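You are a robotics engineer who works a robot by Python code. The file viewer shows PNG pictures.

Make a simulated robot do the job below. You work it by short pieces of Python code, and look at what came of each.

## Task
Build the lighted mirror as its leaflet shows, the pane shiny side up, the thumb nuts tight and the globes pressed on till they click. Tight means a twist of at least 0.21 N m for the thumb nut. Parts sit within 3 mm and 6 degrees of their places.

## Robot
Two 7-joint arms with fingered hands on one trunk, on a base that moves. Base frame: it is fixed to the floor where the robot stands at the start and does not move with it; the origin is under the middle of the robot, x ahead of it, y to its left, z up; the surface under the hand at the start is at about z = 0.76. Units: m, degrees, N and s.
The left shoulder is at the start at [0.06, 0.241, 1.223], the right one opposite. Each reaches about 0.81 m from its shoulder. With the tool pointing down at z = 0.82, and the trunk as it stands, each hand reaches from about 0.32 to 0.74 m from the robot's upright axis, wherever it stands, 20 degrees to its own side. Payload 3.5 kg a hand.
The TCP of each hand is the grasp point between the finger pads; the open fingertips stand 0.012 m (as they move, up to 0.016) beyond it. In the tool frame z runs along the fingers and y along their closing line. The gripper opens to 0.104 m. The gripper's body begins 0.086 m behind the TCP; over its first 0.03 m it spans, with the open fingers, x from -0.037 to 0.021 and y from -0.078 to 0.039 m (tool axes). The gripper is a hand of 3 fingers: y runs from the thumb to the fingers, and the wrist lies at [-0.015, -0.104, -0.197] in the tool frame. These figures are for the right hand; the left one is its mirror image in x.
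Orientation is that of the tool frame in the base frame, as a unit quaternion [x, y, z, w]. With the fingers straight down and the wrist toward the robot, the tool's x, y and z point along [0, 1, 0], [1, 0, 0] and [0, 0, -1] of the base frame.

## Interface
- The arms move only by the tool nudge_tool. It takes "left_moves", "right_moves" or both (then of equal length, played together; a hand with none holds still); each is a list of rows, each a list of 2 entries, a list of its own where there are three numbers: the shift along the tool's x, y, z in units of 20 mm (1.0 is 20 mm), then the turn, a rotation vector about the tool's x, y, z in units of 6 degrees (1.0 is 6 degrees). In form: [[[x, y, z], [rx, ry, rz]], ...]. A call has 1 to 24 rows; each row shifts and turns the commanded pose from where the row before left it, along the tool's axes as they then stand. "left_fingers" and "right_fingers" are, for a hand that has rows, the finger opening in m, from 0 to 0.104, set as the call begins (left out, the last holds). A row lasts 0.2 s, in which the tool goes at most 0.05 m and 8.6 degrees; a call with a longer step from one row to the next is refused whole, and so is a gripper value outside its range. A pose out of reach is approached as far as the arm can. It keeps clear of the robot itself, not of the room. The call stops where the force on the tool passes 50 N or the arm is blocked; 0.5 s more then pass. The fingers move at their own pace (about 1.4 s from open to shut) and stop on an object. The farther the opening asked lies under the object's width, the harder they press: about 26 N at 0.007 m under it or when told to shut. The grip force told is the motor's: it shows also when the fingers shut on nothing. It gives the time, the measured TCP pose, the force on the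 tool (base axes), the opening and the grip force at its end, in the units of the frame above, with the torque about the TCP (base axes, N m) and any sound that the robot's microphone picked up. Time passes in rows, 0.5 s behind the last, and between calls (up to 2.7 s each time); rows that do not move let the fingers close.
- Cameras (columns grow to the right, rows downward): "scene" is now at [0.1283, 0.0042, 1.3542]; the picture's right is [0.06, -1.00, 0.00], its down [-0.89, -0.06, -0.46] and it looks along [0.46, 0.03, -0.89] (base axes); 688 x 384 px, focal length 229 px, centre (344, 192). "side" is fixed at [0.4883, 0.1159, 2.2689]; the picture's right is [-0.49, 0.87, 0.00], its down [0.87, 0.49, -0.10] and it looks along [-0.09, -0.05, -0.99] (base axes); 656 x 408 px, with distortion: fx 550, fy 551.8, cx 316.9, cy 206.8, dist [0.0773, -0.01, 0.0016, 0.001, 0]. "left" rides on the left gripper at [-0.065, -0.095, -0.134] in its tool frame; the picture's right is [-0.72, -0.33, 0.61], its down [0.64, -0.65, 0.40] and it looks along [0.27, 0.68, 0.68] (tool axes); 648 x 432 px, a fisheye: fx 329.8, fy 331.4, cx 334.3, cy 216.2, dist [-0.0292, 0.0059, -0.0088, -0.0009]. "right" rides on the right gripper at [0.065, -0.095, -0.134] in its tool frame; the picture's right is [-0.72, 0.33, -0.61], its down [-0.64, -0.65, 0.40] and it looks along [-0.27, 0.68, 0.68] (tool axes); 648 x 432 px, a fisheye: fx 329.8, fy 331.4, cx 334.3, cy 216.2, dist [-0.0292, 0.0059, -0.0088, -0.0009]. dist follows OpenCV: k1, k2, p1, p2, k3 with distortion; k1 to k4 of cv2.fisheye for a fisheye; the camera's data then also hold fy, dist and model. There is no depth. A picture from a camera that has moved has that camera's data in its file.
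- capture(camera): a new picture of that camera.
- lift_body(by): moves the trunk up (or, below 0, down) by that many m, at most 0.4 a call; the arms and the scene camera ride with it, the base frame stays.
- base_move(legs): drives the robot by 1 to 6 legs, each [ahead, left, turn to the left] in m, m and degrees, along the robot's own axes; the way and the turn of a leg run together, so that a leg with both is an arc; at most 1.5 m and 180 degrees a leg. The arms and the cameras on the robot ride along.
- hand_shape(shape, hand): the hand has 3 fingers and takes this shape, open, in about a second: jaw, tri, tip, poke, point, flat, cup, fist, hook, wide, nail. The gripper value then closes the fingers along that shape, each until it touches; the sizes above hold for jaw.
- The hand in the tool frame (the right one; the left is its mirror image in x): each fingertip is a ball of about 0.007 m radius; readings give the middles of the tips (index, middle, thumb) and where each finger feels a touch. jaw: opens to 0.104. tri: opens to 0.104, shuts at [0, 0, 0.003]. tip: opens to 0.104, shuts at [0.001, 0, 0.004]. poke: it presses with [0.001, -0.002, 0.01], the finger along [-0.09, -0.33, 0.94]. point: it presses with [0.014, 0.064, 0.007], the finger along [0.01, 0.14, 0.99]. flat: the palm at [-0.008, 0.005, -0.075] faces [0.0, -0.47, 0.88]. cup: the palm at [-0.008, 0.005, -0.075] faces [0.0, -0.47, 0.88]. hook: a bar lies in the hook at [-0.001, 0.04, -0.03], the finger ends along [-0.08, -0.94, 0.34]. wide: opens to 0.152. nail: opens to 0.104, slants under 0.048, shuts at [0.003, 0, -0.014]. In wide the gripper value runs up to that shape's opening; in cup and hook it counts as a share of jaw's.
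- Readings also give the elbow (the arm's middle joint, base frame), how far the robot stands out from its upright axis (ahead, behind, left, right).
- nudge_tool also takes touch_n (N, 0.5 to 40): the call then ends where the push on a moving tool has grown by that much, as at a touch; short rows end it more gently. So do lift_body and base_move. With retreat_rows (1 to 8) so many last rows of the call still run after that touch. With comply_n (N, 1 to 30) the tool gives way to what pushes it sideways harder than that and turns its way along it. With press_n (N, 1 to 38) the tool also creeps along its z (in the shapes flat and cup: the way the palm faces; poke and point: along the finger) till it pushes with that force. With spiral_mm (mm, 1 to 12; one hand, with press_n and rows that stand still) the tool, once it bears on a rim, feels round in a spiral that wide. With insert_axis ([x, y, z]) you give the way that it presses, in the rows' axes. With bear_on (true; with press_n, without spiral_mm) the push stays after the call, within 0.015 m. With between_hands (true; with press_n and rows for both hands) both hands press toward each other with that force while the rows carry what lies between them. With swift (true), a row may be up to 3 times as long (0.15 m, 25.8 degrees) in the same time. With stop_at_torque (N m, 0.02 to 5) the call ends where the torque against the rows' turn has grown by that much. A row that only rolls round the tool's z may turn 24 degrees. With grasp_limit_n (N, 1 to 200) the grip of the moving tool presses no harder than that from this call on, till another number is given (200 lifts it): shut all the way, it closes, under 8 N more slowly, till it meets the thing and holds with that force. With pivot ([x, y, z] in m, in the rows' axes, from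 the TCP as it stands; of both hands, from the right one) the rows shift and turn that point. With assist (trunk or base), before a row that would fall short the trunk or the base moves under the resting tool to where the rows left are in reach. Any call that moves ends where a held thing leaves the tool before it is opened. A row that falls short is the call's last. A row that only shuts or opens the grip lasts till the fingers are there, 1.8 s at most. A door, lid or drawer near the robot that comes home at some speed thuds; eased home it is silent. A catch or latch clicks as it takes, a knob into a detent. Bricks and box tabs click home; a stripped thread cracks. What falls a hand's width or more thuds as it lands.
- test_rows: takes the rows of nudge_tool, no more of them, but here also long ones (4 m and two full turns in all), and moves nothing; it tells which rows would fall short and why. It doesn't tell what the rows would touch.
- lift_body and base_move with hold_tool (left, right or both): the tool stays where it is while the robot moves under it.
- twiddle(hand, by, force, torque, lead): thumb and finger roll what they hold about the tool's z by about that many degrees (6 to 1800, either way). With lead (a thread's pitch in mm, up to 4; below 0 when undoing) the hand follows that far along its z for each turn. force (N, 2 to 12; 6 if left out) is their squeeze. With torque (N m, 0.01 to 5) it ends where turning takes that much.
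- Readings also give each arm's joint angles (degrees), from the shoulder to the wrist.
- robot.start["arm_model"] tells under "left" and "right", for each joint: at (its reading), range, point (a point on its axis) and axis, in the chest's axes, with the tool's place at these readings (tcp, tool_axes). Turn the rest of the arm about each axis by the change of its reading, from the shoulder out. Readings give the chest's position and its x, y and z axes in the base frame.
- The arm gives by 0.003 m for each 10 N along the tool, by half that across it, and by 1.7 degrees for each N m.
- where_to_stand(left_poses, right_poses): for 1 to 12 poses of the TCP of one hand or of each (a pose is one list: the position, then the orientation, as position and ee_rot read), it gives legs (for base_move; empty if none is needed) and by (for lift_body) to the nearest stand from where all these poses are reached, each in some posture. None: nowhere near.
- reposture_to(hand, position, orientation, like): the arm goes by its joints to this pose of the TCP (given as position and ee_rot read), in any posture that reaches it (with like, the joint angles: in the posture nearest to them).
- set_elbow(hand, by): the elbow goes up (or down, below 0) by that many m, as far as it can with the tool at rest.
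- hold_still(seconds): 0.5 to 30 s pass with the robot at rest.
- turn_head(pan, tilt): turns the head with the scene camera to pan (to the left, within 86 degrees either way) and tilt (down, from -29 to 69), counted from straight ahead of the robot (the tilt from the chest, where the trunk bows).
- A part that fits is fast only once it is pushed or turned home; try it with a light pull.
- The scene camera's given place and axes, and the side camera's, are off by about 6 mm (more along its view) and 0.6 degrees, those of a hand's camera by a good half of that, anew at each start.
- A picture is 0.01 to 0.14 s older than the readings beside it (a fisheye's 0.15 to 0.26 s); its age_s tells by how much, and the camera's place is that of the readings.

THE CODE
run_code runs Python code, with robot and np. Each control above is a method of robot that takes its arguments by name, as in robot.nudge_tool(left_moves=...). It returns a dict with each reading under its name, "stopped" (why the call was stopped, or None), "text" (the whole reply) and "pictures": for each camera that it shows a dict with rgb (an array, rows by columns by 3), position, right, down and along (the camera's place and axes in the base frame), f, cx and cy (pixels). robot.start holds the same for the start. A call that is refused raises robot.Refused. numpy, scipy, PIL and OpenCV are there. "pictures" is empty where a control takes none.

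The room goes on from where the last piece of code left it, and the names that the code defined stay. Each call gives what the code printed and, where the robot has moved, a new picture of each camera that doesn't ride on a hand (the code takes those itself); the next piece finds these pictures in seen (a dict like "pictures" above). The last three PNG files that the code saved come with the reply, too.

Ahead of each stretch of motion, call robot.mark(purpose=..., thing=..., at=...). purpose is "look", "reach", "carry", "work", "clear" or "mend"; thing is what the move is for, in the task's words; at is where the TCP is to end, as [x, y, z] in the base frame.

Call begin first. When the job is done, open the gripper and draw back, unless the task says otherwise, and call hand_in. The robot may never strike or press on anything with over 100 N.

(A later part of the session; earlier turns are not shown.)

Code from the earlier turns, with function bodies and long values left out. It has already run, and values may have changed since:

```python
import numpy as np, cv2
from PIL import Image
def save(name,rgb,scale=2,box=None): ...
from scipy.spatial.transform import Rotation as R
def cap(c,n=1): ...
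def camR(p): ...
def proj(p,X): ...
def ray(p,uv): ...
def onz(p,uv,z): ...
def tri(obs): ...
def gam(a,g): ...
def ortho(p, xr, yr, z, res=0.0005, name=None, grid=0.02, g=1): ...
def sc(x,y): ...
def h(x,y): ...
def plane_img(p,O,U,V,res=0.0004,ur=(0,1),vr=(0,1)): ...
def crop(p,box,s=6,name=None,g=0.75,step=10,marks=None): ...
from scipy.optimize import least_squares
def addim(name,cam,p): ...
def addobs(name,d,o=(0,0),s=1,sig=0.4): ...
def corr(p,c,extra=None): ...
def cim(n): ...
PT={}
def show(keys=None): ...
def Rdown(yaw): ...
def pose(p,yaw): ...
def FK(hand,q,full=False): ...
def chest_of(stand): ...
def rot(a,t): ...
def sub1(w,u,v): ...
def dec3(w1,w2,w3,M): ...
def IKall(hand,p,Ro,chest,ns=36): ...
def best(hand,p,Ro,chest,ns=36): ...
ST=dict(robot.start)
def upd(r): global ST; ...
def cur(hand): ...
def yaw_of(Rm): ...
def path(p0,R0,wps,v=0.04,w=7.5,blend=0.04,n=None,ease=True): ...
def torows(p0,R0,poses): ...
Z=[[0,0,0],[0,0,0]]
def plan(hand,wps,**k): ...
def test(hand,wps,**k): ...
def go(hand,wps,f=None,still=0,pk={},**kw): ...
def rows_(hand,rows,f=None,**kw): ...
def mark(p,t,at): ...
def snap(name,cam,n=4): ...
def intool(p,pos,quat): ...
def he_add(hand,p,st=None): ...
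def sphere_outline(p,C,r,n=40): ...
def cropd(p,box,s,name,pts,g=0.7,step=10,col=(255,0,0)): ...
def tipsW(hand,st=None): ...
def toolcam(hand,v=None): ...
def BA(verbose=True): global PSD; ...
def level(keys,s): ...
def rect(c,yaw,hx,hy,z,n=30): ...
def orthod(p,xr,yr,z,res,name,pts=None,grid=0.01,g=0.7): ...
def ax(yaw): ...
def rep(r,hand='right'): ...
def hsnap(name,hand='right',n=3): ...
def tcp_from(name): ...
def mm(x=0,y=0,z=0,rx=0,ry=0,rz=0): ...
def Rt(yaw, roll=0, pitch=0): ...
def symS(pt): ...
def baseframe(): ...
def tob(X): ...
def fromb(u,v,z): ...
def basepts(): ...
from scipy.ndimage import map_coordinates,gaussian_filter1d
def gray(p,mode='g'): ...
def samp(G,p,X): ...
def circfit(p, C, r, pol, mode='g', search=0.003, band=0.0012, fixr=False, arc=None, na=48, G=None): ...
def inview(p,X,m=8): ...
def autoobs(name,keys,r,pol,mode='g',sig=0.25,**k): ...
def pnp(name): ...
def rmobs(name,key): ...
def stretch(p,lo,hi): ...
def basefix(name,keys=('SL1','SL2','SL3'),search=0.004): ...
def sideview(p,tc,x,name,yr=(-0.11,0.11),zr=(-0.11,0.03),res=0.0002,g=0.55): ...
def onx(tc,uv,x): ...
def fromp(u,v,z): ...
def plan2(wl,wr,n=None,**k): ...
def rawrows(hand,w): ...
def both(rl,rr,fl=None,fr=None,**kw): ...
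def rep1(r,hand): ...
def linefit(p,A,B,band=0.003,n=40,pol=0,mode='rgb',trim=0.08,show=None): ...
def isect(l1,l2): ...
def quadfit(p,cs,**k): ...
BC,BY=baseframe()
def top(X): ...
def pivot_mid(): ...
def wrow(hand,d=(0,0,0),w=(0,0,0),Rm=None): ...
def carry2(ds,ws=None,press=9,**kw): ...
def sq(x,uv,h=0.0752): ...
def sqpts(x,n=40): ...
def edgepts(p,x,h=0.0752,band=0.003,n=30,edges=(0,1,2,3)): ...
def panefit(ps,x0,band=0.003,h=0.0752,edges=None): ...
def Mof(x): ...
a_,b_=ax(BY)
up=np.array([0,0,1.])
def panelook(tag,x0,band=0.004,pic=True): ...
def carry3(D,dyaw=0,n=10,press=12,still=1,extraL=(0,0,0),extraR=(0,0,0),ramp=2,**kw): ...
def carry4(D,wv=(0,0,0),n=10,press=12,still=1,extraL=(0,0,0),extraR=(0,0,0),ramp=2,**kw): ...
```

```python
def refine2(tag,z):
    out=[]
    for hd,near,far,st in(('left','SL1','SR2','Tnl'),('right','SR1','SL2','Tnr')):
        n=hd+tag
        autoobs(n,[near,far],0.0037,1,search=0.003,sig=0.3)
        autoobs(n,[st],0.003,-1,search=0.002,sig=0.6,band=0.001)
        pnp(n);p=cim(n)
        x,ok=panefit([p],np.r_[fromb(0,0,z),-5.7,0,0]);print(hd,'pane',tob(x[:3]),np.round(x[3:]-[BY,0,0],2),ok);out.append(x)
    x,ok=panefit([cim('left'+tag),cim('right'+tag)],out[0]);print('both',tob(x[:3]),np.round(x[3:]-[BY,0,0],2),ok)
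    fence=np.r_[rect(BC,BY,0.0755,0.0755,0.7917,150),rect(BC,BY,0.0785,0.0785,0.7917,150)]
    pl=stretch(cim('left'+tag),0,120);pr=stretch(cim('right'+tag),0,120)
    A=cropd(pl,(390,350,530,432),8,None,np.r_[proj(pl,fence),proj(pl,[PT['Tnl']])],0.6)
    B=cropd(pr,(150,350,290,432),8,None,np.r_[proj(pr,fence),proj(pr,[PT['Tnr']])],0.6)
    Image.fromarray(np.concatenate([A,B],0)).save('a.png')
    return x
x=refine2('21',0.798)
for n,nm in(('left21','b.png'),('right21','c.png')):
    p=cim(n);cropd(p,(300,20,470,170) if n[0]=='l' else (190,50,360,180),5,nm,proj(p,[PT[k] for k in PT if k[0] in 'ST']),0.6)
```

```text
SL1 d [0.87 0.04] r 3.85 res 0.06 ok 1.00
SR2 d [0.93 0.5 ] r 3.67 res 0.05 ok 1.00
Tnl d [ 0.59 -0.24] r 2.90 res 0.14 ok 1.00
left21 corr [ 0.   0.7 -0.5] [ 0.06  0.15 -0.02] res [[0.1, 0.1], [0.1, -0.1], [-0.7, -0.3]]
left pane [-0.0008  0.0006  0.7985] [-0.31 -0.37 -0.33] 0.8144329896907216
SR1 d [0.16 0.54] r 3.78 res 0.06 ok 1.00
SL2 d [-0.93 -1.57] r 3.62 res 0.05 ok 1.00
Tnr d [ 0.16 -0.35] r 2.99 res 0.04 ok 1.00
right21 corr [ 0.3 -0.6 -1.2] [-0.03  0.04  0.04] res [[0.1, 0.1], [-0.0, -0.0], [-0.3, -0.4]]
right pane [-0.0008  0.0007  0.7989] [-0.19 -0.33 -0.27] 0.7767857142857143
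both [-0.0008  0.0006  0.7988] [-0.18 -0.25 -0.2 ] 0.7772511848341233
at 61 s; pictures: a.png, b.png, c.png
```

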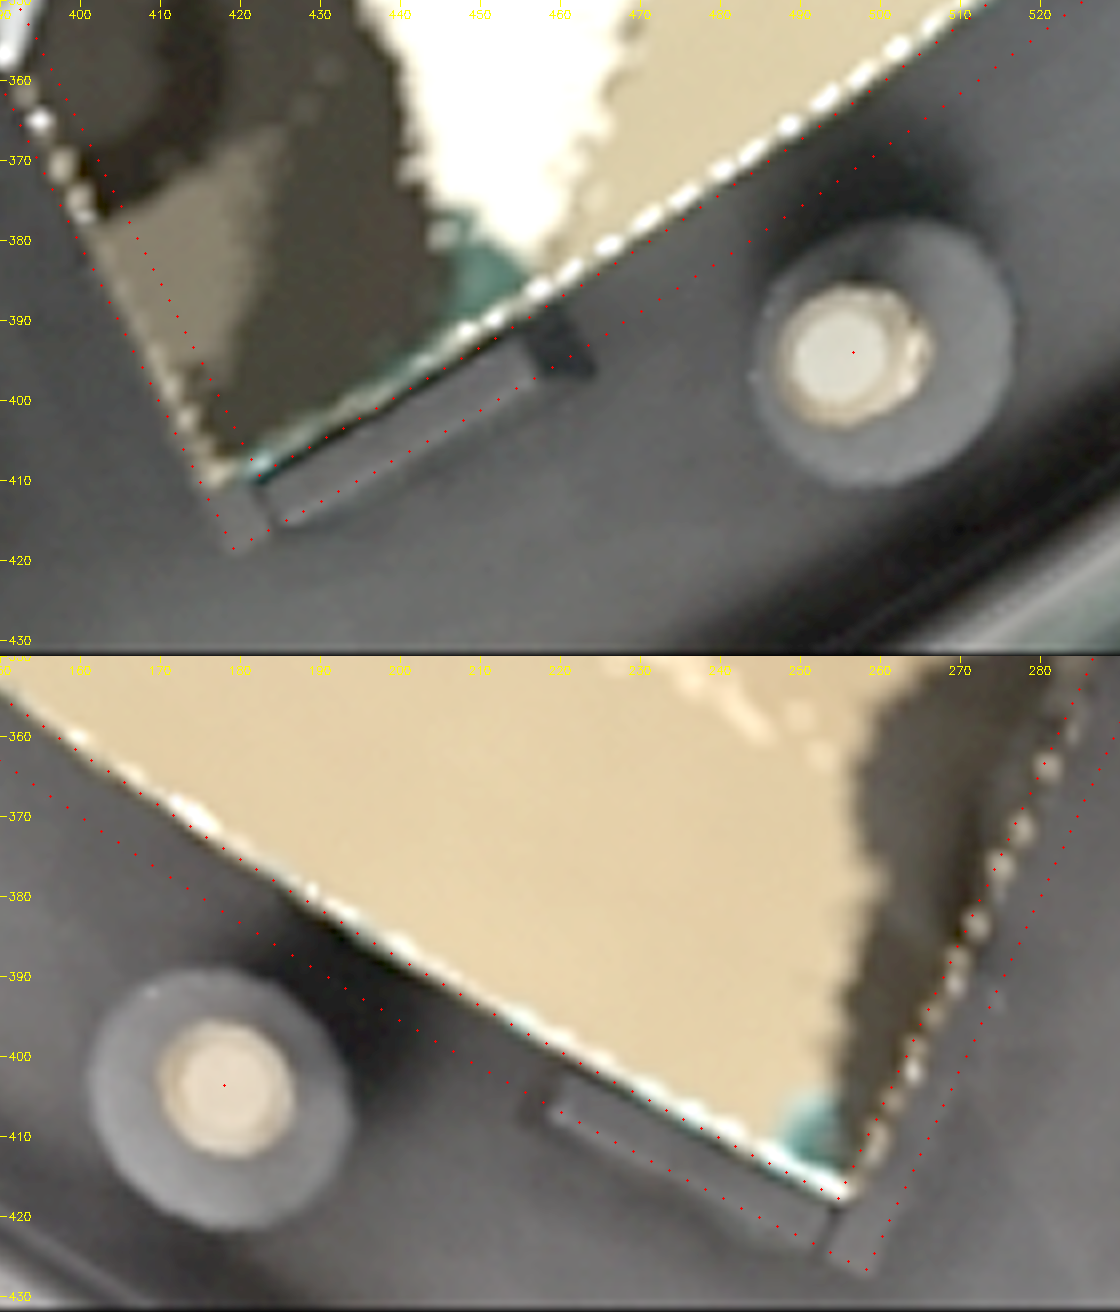

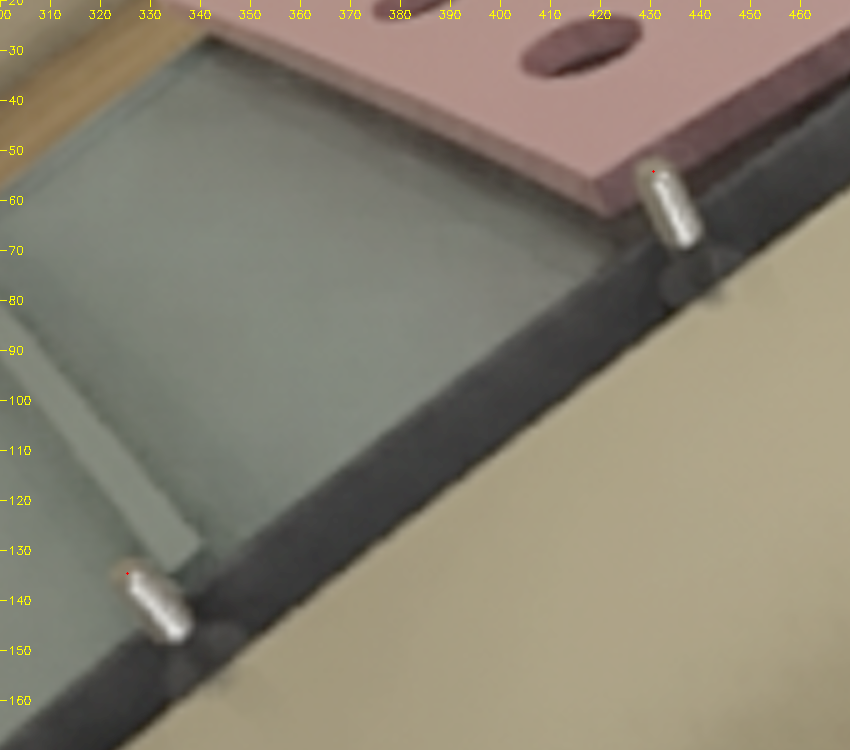

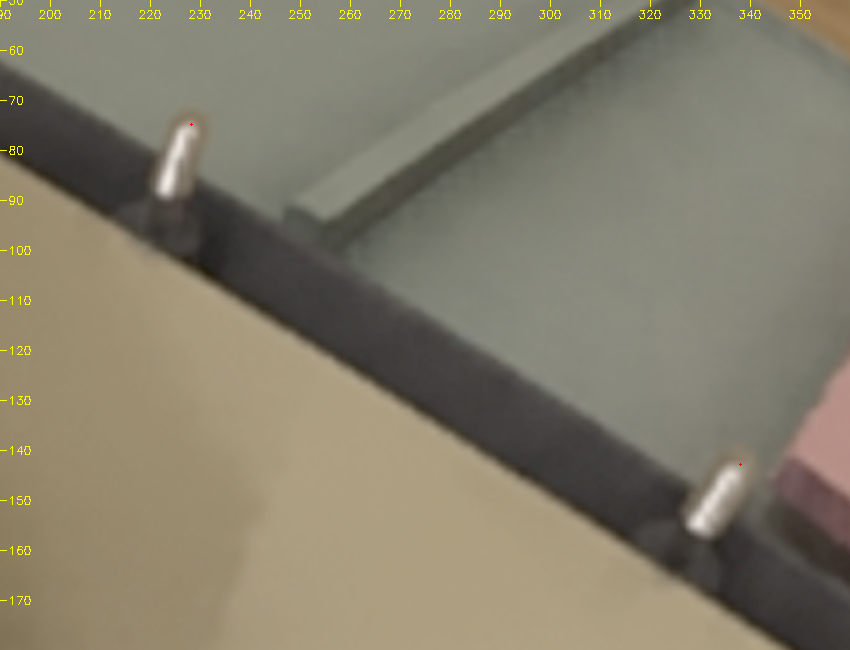

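```python
r=carry4(0.0006*a_-0.0006*b_-0.002*up,0.2*up+0.2*a_+0.25*b_,n=2,still=0)
r=carry4(-0.004*up,n=4,still=3)
hsnap('left22','left',5);hsnap('right22','right',5);x=refine2('22',0.7928)
```

```text
left [0.436  0.4769 0.7916] yaw -6.1 zax [-0.002 -0.112 -0.994] F [1.8, 11.9, 0.1] M [0.0, -0.01, 0.07] w 0.0441 tips [[-0.0004, 0.0283, 0.0034], [0.0083, -0.0037, -0.0472], [0.0, -0.0282, 0.0021]] q [60.5, 14.7, -74.2, 62.9, 49.2, -41.4, 21.9]
t 61.7 stop: None | right [0.4157 0.3167 0.7906] yaw -5.1 zax [ 0.029  0.221 -0.975] F [-1.9, -12.4, -1.8] M [-0.01, -0.01, 0.03] w 0.0399 gf 0.0
   tips [[0.0004, 0.0273, 0.0035], [-0.0088, -0.0038, -0.0476], [0.0004, -0.029, 0.0036]] q [24.6, 14.8, -42.7, 98.9, -9.7, -80.1, 77.9] chest [-0.0482, 0.2289, 1.2246]
   > left_touch: [[-0.0057, 0.0309, -0.0018], -, [-0.0057, -0.0307, -0.0003]]
   > right_touch: [[0.0055, 0.03, 0.001], -, [0.0047, -0.0299, 0.0006]]
[0.0054 0.0807 0.7916] [ 0.001  -0.0808  0.7906]
left [0.4362 0.4762 0.7881] yaw -6.1 zax [ 0.001 -0.109 -0.994] F [1.8, 11.6, -0.8] M [0.01, 0.01, 0.07] w 0.0418 tips [[-0.0004, 0.0283, 0.0034], [0.0083, -0.0037, -0.0472], [0.0007, -0.0288, 0.0025]] q [60.2, 14.1, -74.3, 61.7, 49.4, -40.7, 21.3]
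t 63.3 stop: None | right [0.4166 0.3169 0.7873] yaw -5.1 zax [ 0.031  0.222 -0.975] F [-1.5, -11.9, -1.1] M [-0.01, 0.01, -0.03] w 0.0409 gf 0.1
   tips [[0.0004, 0.0273, 0.0035], [-0.0088, -0.0038, -0.0476], [-0.0007, -0.0291, 0.0033]] q [24.4, 14.7, -42.7, 98.4, -9.9, -79.5, 78.1] chest [-0.0482, 0.2289, 1.2246]
   > left_mean force: [1.9, 12.14, -0.98]
   > left_touch: [[-0.0043, 0.0311, -0.0021], -, [-0.006, -0.0299, -0.0017]]
   > right_mean force: [-1.64, -12.12, -1.24]
   > right_touch: [[0.0053, 0.0303, 0.0005], -, [0.0052, -0.0304, 0.0004]]
[0.0056 0.08   0.7881] [ 0.0019 -0.0805  0.7873]
SL1 d [-0.31  0.8 ] r 3.84 res 0.06 ok 1.00
SR2 d [-0.4   1.19] r 3.62 res 0.07 ok 0.79
Tnl d [-0.67  0.31] r 2.92 res 0.11 ok 1.00
left22 corr [-0.  -0.1  0.4] [ 0.15  0.14 -0.09] res [[0.1, 0.1], [0.1, -0.1], [-0.8, -0.3]]
left pane [ 0.0004 -0.0001  0.7927] [ 0.17 -0.18 -0.28] 0.8163265306122449
SR1 d [-0.22  1.55] r 3.76 res 0.00 ok 1.00
SL2 d [-1.05 -1.11] r 3.58 res 0.06 ok 1.00
Tnr d [-0.01  0.43] r 2.92 res 0.05 ok 1.00
right22 corr [ 1.  -0.7 -1.2] [-0.01  0.07 -0.08] res [[0.2, 0.1], [-0.1, 0.0], [-0.3, -0.3]]
right pane [0.0004 0.     0.7927] [ 0.23 -0.2  -0.09] 0.8018867924528302
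both [ 0.0004 -0.0001  0.7929] [ 0.23 -0.1  -0.14] 0.7941176470588235
at 63 s; pictures: scene, side, a.png
```

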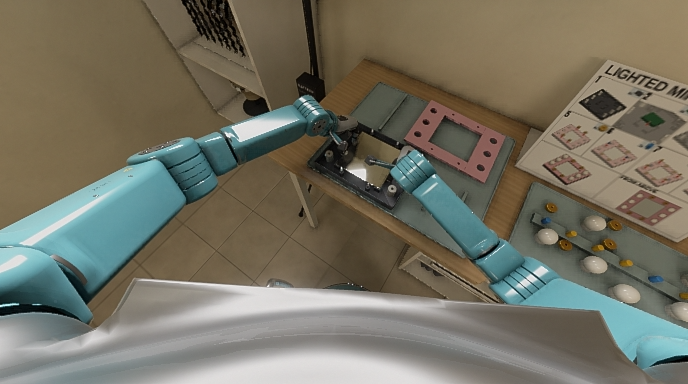

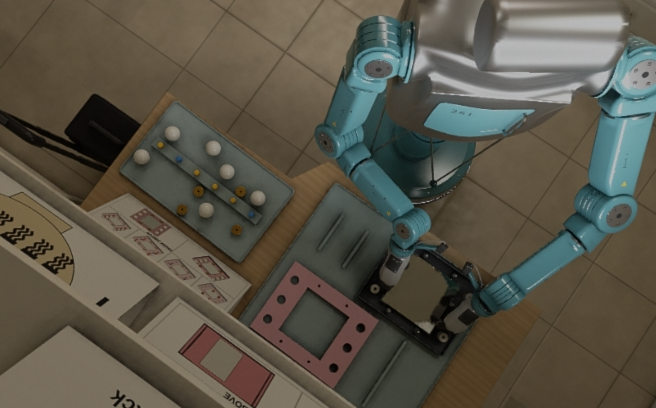

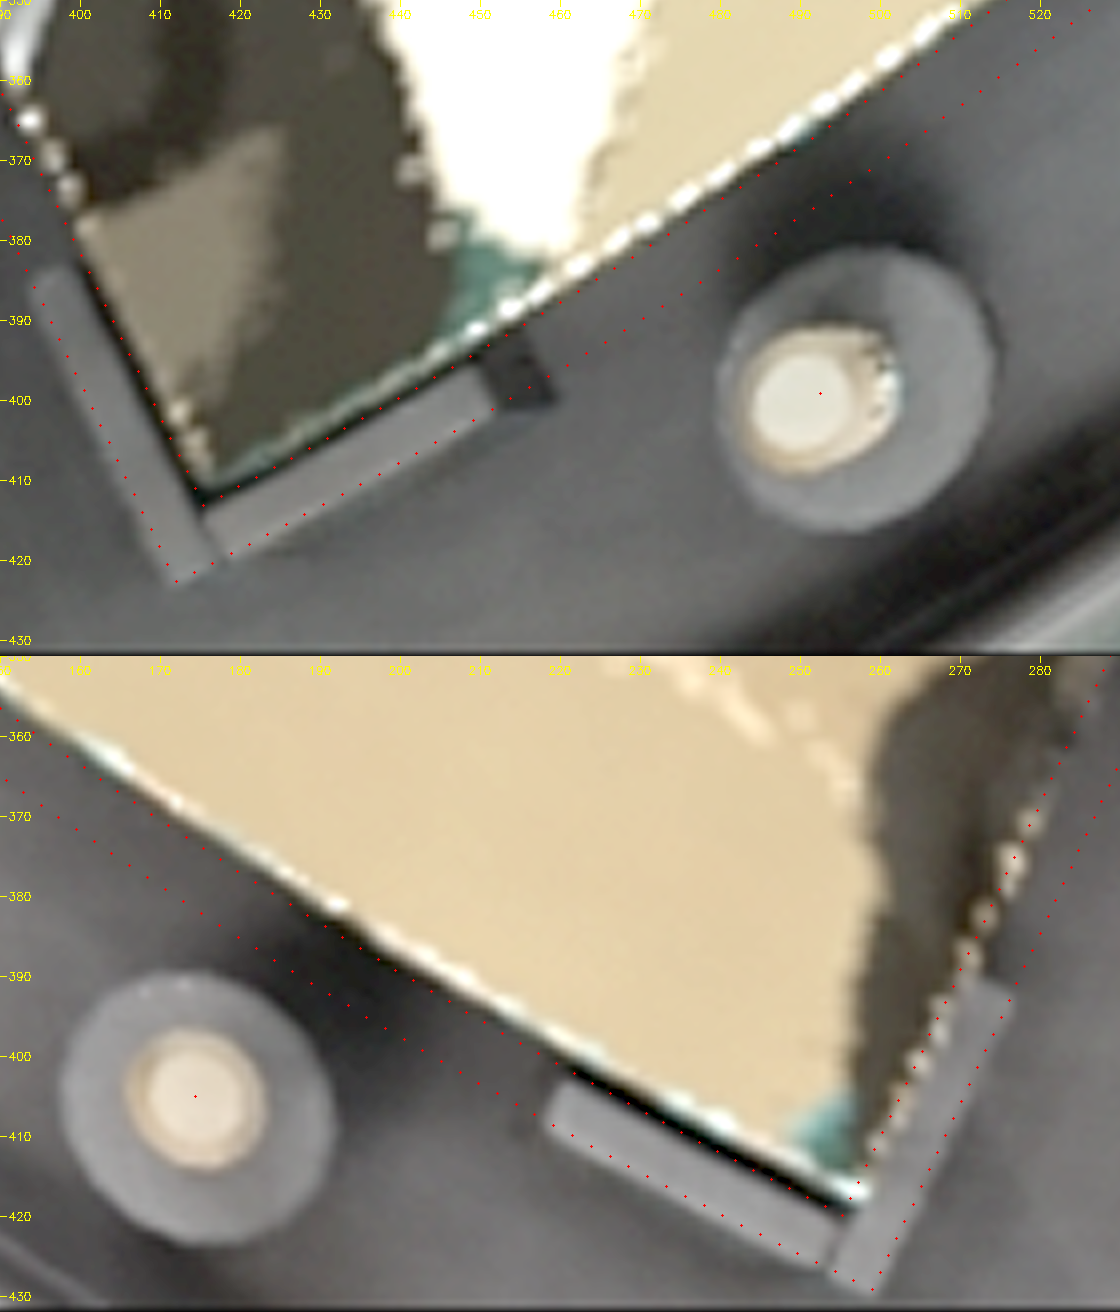

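```python
r=carry4(-0.003*up-0.0003*a_,-0.15*up,n=3,still=3,press=8)
```

```text
left [0.4376 0.4775 0.7861] yaw -6.5 zax [-0.001 -0.113 -0.994] F [0.9, 7.2, 0.4] M [0.0, 0.08, -0.04] w 0.043 tips [[0.0003, 0.0266, 0.0024], [0.0083, -0.0037, -0.0472], [0.0007, -0.0288, 0.0025]] q [60.3, 13.9, -74.3, 60.9, 50.4, -40.3, 20.1]
t 65.0 stop: None | right [0.4168 0.3166 0.7858] yaw -5.1 zax [ 0.031  0.225 -0.974] F [-0.3, -8.0, 0.4] M [-0.01, 0.04, -0.01] w 0.0453 gf 4.8
   tips [[0.0011, 0.0275, 0.0031], [-0.0088, -0.0038, -0.0476], [0.001, -0.0288, 0.0022]] q [23.9, 15.0, -42.7, 98.5, -10.0, -78.8, 78.2] chest [-0.0484, 0.2288, 1.2245]
   > left_mean force: [0.03, 8.67, 2.05]
   > left_touch: [[-0.0058, 0.0312, -0.0021], -, [-0.0028, -0.031, 0.003]]
   > right_mean force: [-1.17, -8.95, 1.03]
   > right_touch: [[0.0067, 0.0293, 0.0001], -, [0.0039, -0.0296, 0.0026]]
[0.0069 0.0814 0.7861] [ 0.0021 -0.0808  0.7858]
at 65 s; pictures: scene, side
```

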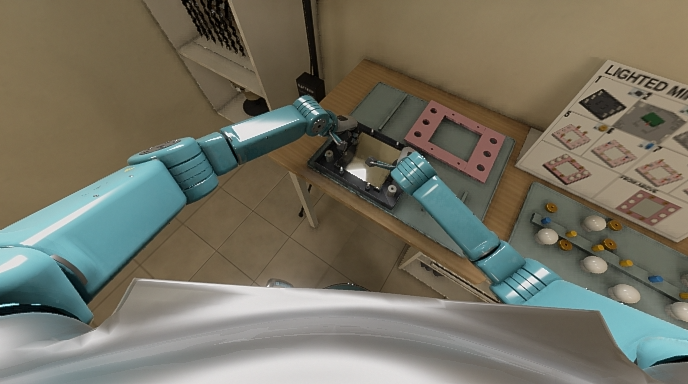

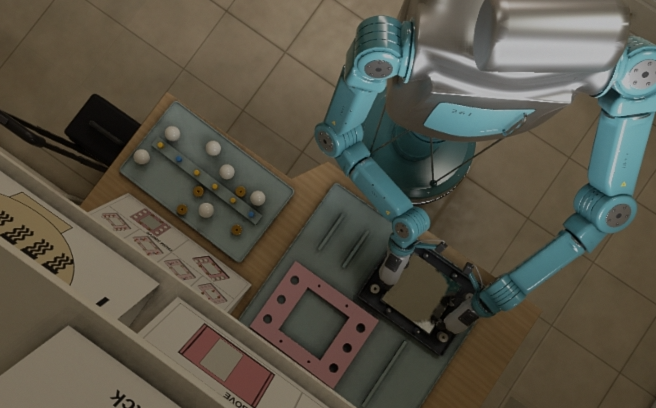

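```python
mark('clear','pane',fromb(0.002,-0.086,0.80))
r=both([wrow('left',0.0025*b_+0.0004*up),wrow('left',0.003*b_+0.001*up),wrow('left',0.0005*b_+0.003*up),Z],[wrow('right',-0.0025*b_+0.0004*up),wrow('right',-0.003*b_+0.001*up),wrow('right',-0.0005*b_+0.003*up),Z])
hsnap('left23','left',5);hsnap('right23','right',5);x=refine2('23',0.7905)
```

```text
left [0.4376 0.4786 0.7898] yaw -6.7 zax [ 0.001 -0.119 -0.993] F [0.6, 1.0, 0.0] M [0.0, -0.01, 0.01] w 0.0405 tips [[-0.0014, 0.0274, 0.0036], [0.0083, -0.0037, -0.0472], [-0.0013, -0.0275, 0.0028]] q [60.4, 14.4, -74.0, 61.2, 51.4, -40.1, 19.2]
t 66.4 stop: stopped in row 4 (right hand): the held thing left the tool; the commanded pose is now the measured one | right [0.4166 0.3119 0.7913] yaw -4.9 zax [ 0.034  0.233 -0.972] F [-0.2, -0.6, 0.1] M [0.02, -0.03, 0.03] w 0.0404 gf 0.0
   tips [[0.0001, 0.0275, 0.0033], [-0.0089, -0.0043, -0.0481], [-0.0001, -0.0296, 0.0029]] q [23.5, 15.8, -42.2, 100.2, -9.5, -79.3, 77.9] chest [-0.0483, 0.2289, 1.2246]
   > left_touch: [-, -, [-0.0081, -0.0276, 0.0032]]
   > stopped in row 4 (right hand): the held thing left the tool; the commanded pose is now the measured one
SL1 d [-0.21 -0.31] r 3.84 res 0.00 ok 1.00
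SR2 d [-0.26  1.25] r 3.65 res 0.05 ok 1.00
Tnl d [-0.42 -0.22] r 2.77 res 0.11 ok 1.00
left23 corr [-0.5 -0.  -0.3] [ 0.11  0.1  -0.  ] res [[0.1, 0.2], [0.2, -0.1], [-0.7, -0.6]]
left pane [ 0.     -0.0009  0.7911] [ 0.06 -0.25  0.32] 0.8723404255319149
SR1 d [-0.62  0.93] r 3.84 res 0.05 ok 1.00
SL2 d [-0.13  1.23] r 3.60 res 0.06 ok 1.00
Tnr d [-0.94  0.08] r 2.79 res 0.11 ok 1.00
right23 corr [ 0.2 -0.9  0.1] [-0.16  0.19 -0.19] res [[0.2, 0.2], [-0.1, 0.2], [-0.5, -1.2]]
right pane [ 0.0001 -0.0002  0.7913] [-0.11 -0.21 -0.23] 0.8761904761904762
both [ 0.0001 -0.0004  0.7912] [-0.04 -0.22  0.  ] 0.835820895522388
at 66 s; pictures: scene, side, a.png
```

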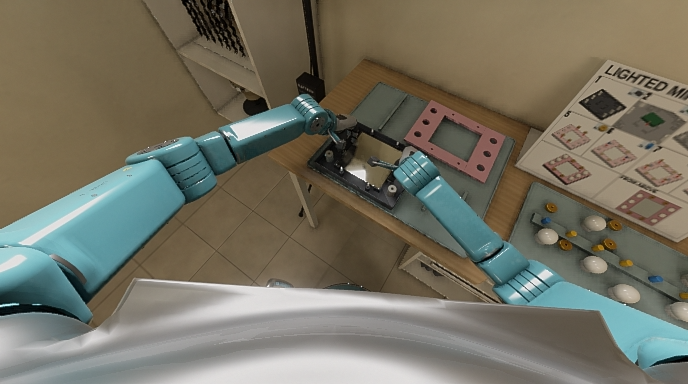

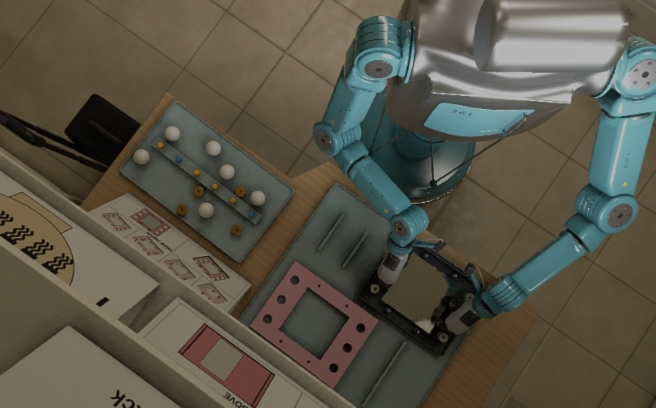

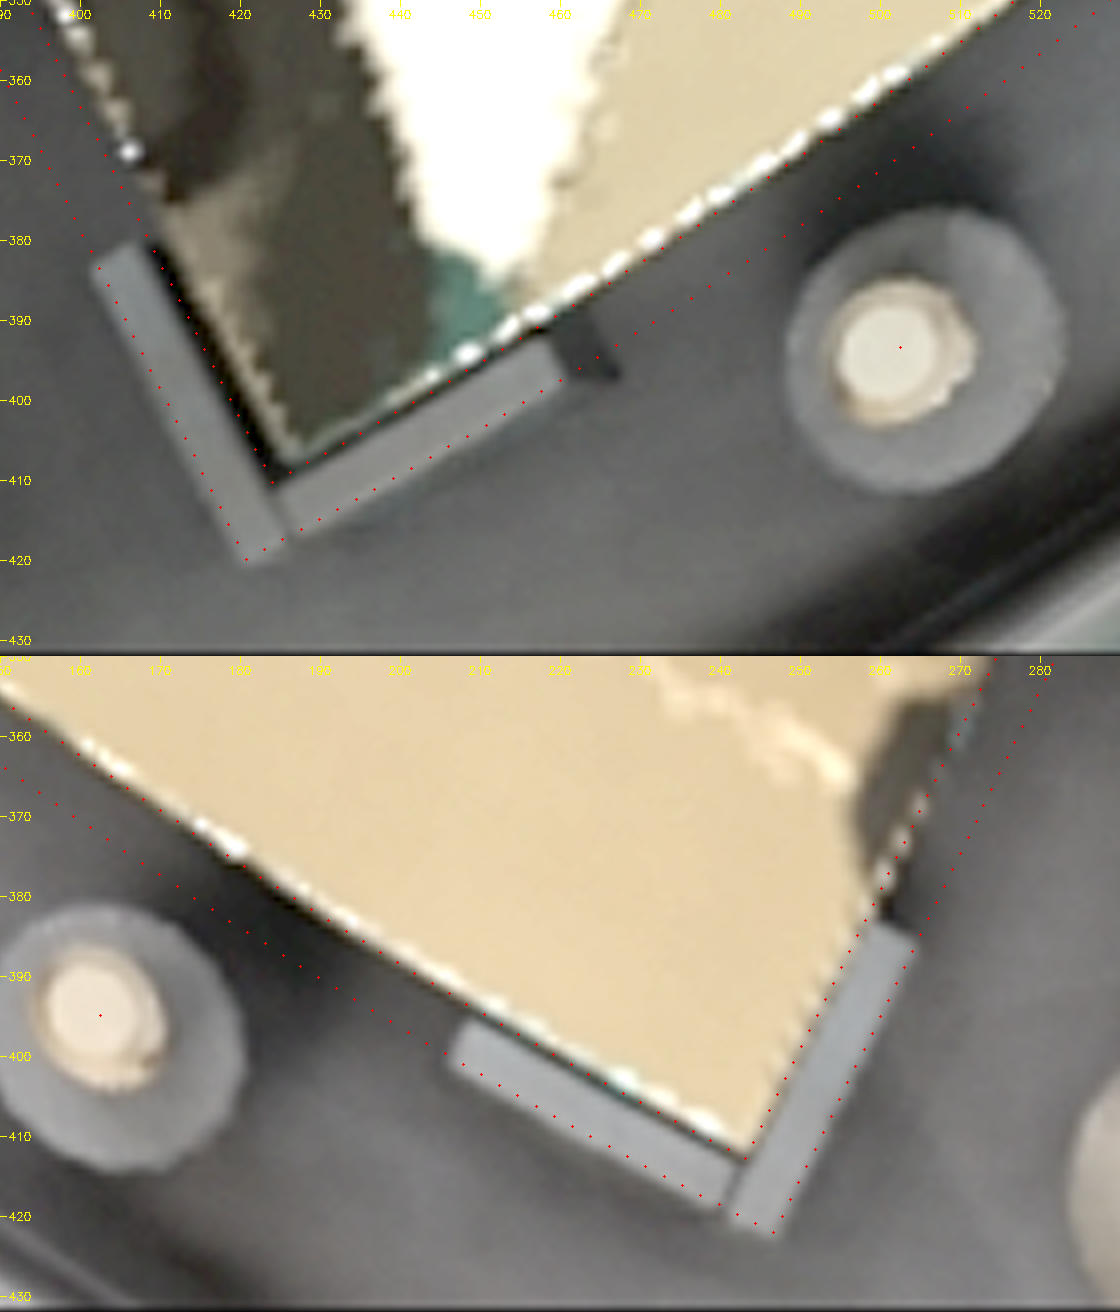

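```python
FM={'HL%d'%(i+1):(u,0.107) for i,u in enumerate((-0.062,0,0.062))};FM.update({'HR%d'%(i+1):(u,-0.107) for i,u in enumerate((-0.062,0,0.062))})
FM.update(hnl=(-0.0875,0.045),hnr=(-0.0875,-0.045),hfl=(0.0875,0.045),hfr=(0.0875,-0.045))
def fr(x,u,v,w=0): return x[:3]+Mof(x)@np.array([u,v,w])
so=least_squares(lambda x:np.concatenate([fr(x,*FM[k])-PT[k] for k in FM])*1e3,[0.63,0.19,0.785,-6,0,4],x_scale=[.001]*3+[1]*3);FX=so.x;print(np.round(FX,4),np.abs(so.fun).max())
for k in ['Fnl','Fnr','Ffr','Wnl','Wnr','Wfl']: print(k,np.round(Mof(FX).T@(PT[k]-FX[:3]),4))
G=fr(FX,-0.086,0.002,-0.001);print(G)
RF=Rt(FX[3],FX[5]);print(RF[:,2],Mof(FX)[:,2])
pl,Rl=cur('left');pr,Rr_=cur('right')
wl=[(pl+0.004*b_+0.002*up,Rl),(pl+0.008*b_+0.055*up,Rl),([0.40,0.68,0.90],Rt(-20))]
wr=[(pr+0.05*up-0.002*b_,Rr_),(G+0.06*up,RF)]
mark('reach','frame',G)
r=both([wrow('left',0.003*b_+0.001*up),wrow('left',0.002*b_+0.008*up),wrow('left',0.002*b_+0.02*up),wrow('left',0.002*b_+0.02*up)],[wrow('right',0.001*up),wrow('right',0.008*up),wrow('right',0.02*up),wrow('right',0.02*up)])
rl,rr=plan2(wl[2:],wr[1:],v=0.042)
print(len(rl),robot.test_rows(left_moves=rl,right_moves=rr)['text'])
r=both(rl,rr,fr=0.07)
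r=upd(robot.hand_shape(shape='jaw',hand='right'));rep(r)
p=hsnap('right24',n=5);pl=hsnap('left24','left',5)
def framepts(x):
    t=np.linspace(0,2*np.pi,24,endpoint=False);o=[]
    for k,(u,v) in FM.items():
        rr=0.0124 if k[0]=='H' else 0.0035
        o+=[fr(x,u+rr*np.cos(a),v+rr*np.sin(a)) for a in (t if k[0]=='H' else t[::3])]
    for hu,hv in((0.105,0.135),(0.067,0.067)):
        for a in np.linspace(-1,1,40): o+=[fr(x,a*hu,hv),fr(x,a*hu,-hv),fr(x,hu,a*hv),fr(x,-hu,a*hv)]
    return np.array(o)
cropd(p,(0,0,648,432),2,'a.png',proj(p,framepts(FX)),0.6,40)
cropd(pl,(0,0,648,432),2,'b.png',proj(pl,[PT[k] for k in PT if k[0] in 'ST']),0.6,40)
```

```text
[ 0.6324  0.19    0.7838 -5.623  -0.1151  4.0428] 0.265522933945217
Fnl [-0.1048  0.1352 -0.0042]
Fnr [-0.1051 -0.136  -0.0001]
Ffr [ 0.1046 -0.1356  0.0006]
Wnl [-0.067   0.0667  0.0005]
Wnr [-0.0668 -0.0675 -0.0013]
Wfl [ 0.0669  0.0668 -0.001 ]
[0.5470602  0.20048076 0.78276581]
[ 0.0069079   0.07016263 -0.99751165] [-0.00890259 -0.06996624  0.99750963]
left [0.4381 0.4885 0.838 ] yaw -6.6 zax [ 0.002 -0.116 -0.993] F [0.4, 0.3, -0.5] M [0.0, 0.0, 0.01] w 0.0395 tips [[-0.0012, 0.0282, 0.0049], [0.0083, -0.0037, -0.0472], [-0.0014, -0.0291, 0.0022]] q [63.7, 18.1, -72.0, 69.1, 52.2, -46.9, 21.4]
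t 67.6 stop: None | right [0.4155 0.3109 0.8401] yaw -4.9 zax [ 0.034  0.233 -0.972] F [1.1, -0.8, -0.4] M [-0.04, -0.02, -0.01] w 0.0406 gf 0.1
   tips [[0.0001, 0.0275, 0.0033], [-0.0089, -0.0043, -0.0481], [-0.0001, -0.0296, 0.0029]] q [25.6, 15.6, -40.1, 107.6, -7.4, -87.8, 74.3] chest [-0.0484, 0.2288, 1.2246]
7 every row is in reach
left fingertips at the last pose, as now bent (base frame): [[0.426, 0.668, 0.895], [0.4, 0.689, 0.947], [0.373, 0.688, 0.897]]
right fingertips at the last pose, as now bent (base frame): [[0.575, 0.199, 0.839], [0.542, 0.19, 0.89], [0.519, 0.205, 0.84]]
left [0.4022 0.6774 0.8995] yaw -20.2 zax [ 0.  0. -1.] F [0.3, 0.2, -0.6] M [0.02, -0.03, -0.01] w 0.0395 tips [[-0.0012, 0.0282, 0.0049], [0.0083, -0.0037, -0.0472], [-0.0014, -0.0291, 0.0022]] q [70.7, 33.4, -64.8, 59.8, 83.1, -54.2, -28.0]
t 69.5 stop: None | right [0.5453 0.2032 0.8417] yaw -5.3 zax [-0.001  0.075 -0.997] F [0.2, -0.2, -1.0] M [0.02, -0.02, 0.02] w 0.0713 gf 0.1
   tips [[-0.0002, 0.0422, 0.0039], [-0.0089, -0.0043, -0.0481], [0.0003, -0.0433, 0.0034]] q [35.4, 26.6, -30.7, 91.6, 7.8, -80.7, 59.0] chest [-0.048, 0.2289, 1.2255]
t 70.4 stop: None | right [0.5449 0.2032 0.8416] yaw -5.5 zax [ 0.002  0.075 -0.997] F [-0.1, 0.5, -0.6] M [0.0, -0.01, 0.02] w 0.0974 gf 0.1
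   tips [[0.0058, 0.0577, 0.0023], [-0.0105, 0.0543, 0.0051], [-0.0002, -0.0594, 0.0019]] q [35.3, 26.6, -30.7, 91.7, 7.7, -80.8, 59.1] chest [-0.0481, 0.2289, 1.2255]
at 70 s; pictures: scene, side, a.png, b.png
```

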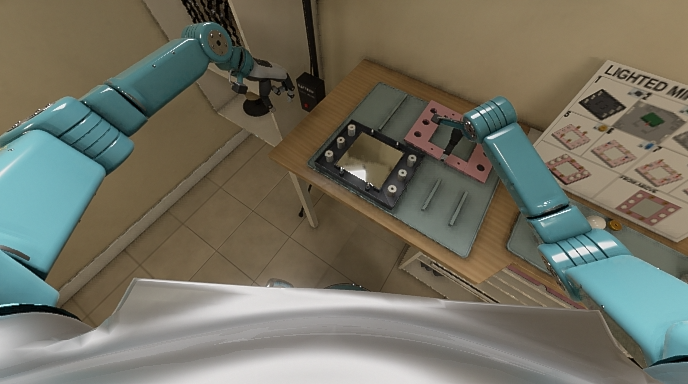

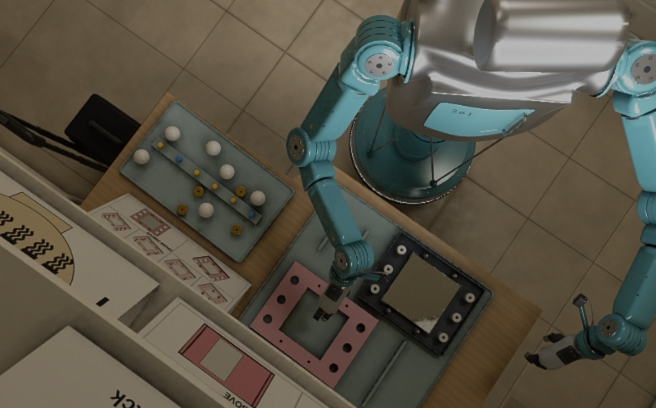

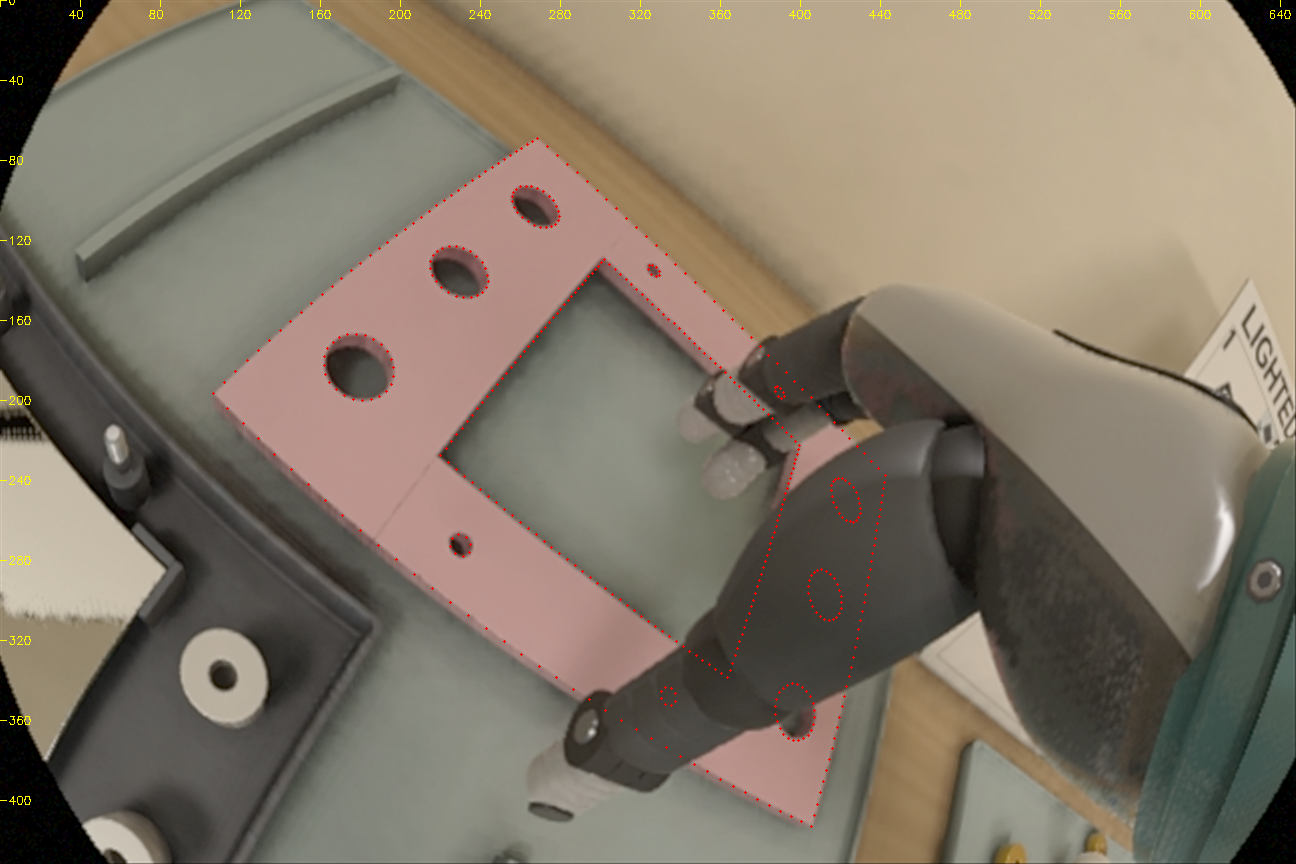

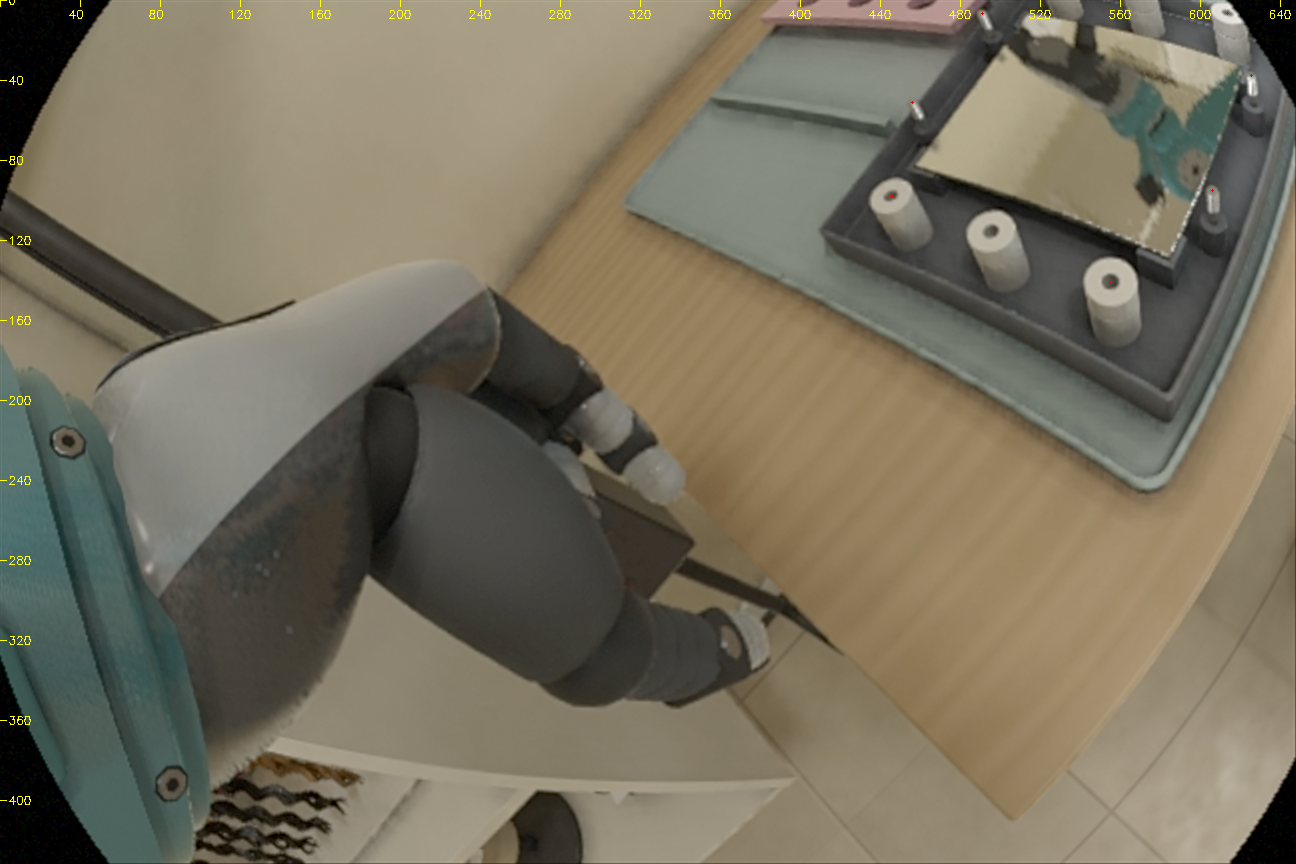

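```python
RF=Rt(FX[3],FX[5],3);G=fr(FX,-0.086,0.002,-0.0008)
r=go('right',[(G+0.02*up,RF),(G,RF)],f=0.056,pk=dict(v=0.016),still=2)
p=hsnap('right25',n=5)
def tof(X,x=None): x=FX if x is None else x;return np.round(Mof(x).T@(X-x[:3]),4)
def framefit(p,x0,band=0.002,edges=True):
    x=np.array(x0,float);G_=gray(p,'r')
    for it in range(3):
        bd=band if it==0 else 0.001;M=Mof(x);s=np.linspace(-bd,bd,41);items=[]
        for k,(u,v) in FM.items():
            rr=0.0124 if k[0]=='H' else 0.0035
            for a in np.linspace(0,2*np.pi,24 if k[0]=='H' else 12,endpoint=False):
                nrm=np.array([np.cos(a),np.sin(a),0]);items.append((np.array([u,v,0])+rr*nrm,nrm))
        for hu,hv,sg_ in((0.105,0.135,-1),(0.067,0.067,1)):
            for a in np.linspace(-.95,.95,25):
                items+=[(np.array([a*hu,hv,0]),np.array([0,sg_,0])),(np.array([a*hu,-hv,0]),np.array([0,-sg_,0])),(np.array([hu,a*hv,0]),np.array([sg_,0,0])),(np.array([-hu,a*hv,0]),np.array([-sg_,0,0]))]
        Q=np.array([i[0] for i in items]);N=np.array([i[1] for i in items],float)  # N points into the pink
        W=x[:3]+Q@M.T;NW=N@M.T
        occl=np.einsum('ij,ij->i',p['position']-W,NW)>0   # top edge hides the wall: clean edge
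        X=W[:,None]+s[None,:,None]*NW[:,None]
        pr_=samp(G_,p,X);g=gaussian_filter1d(pr_,2,axis=1,order=1,mode='nearest');k=np.argmax(g,1)
        ok=occl&(k>1)&(k<39)&(pr_[:,-1]>18)&(pr_[:,-1]-pr_[:,0]>9)&np.array([inview(p,w_,4) for w_ in W])
        D=X[np.arange(len(k)),k][ok]-p['position'];Q_,N_=Q[ok],N[ok]
        def f(x):
            M=Mof(x);c=(p['position']-x[:3])@M;d=D@M;q=c-d*(c[2]/d[:,2])[:,None]
            return np.einsum('ij,ij->i',q-Q_,N_)*1e3/np.maximum(1,np.linalg.norm(D,axis=1)/0.17)
        so=least_squares(f,x,x_scale=[.001]*3+[.5]*3,loss='cauchy',f_scale=0.25);x=so.x
    return x,int(ok.sum()),float(np.mean(np.abs(so.fun)<0.3))
x,n_,ok=framefit(p,FX,0.003);print(np.round(x,4),n_,ok)
t_,R_=tcp_from('right25');print('tcp in frame',tof(t_,x),[tof(t_+R_@np.array(t),x) for t in ST['right_fingertips']])
cropd(p,(0,0,648,432),2,'a.png',proj(p,framepts(x)),0.6,40)
cropd(p,(290,60,400,150),9,'b.png',proj(p,[fr(x,0.067,v,w) for v in np.linspace(0,0.067,12) for w in (0,-0.006,-0.008)]),0.6)
```

```text
t 72.1 stop: None | right [0.5496 0.1973 0.7841] yaw -5.3 zax [-0.039  0.073 -0.997] F [-0.4, 0.4, 0.6] M [0.0, 0.0, -0.03] w 0.0561 gf 0.1
   tips [[0.0055, 0.0342, 0.004], [-0.0106, 0.0348, 0.0037], [0.0, -0.0356, 0.0028]] q [34.6, 25.0, -32.2, 81.0, 8.1, -71.7, 59.1] chest [-0.0481, 0.2289, 1.2253]
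   > left_mean force: [0.62, 0.0, 0.4]
   > right_mean force: [0.02, -0.3, -0.2]
[ 0.632   0.191   0.7837 -5.6871 -0.1149  3.9656] 77 0.8571428571428571
tcp in frame [-0.0832 -0.0003  0.0009] [array([-0.0492,  0.0052, -0.0048]), array([-0.0486, -0.0109, -0.0045]), array([-0.1189, -0.0003, -0.0002])]
at 72 s; pictures: scene, side, a.png, b.png
```

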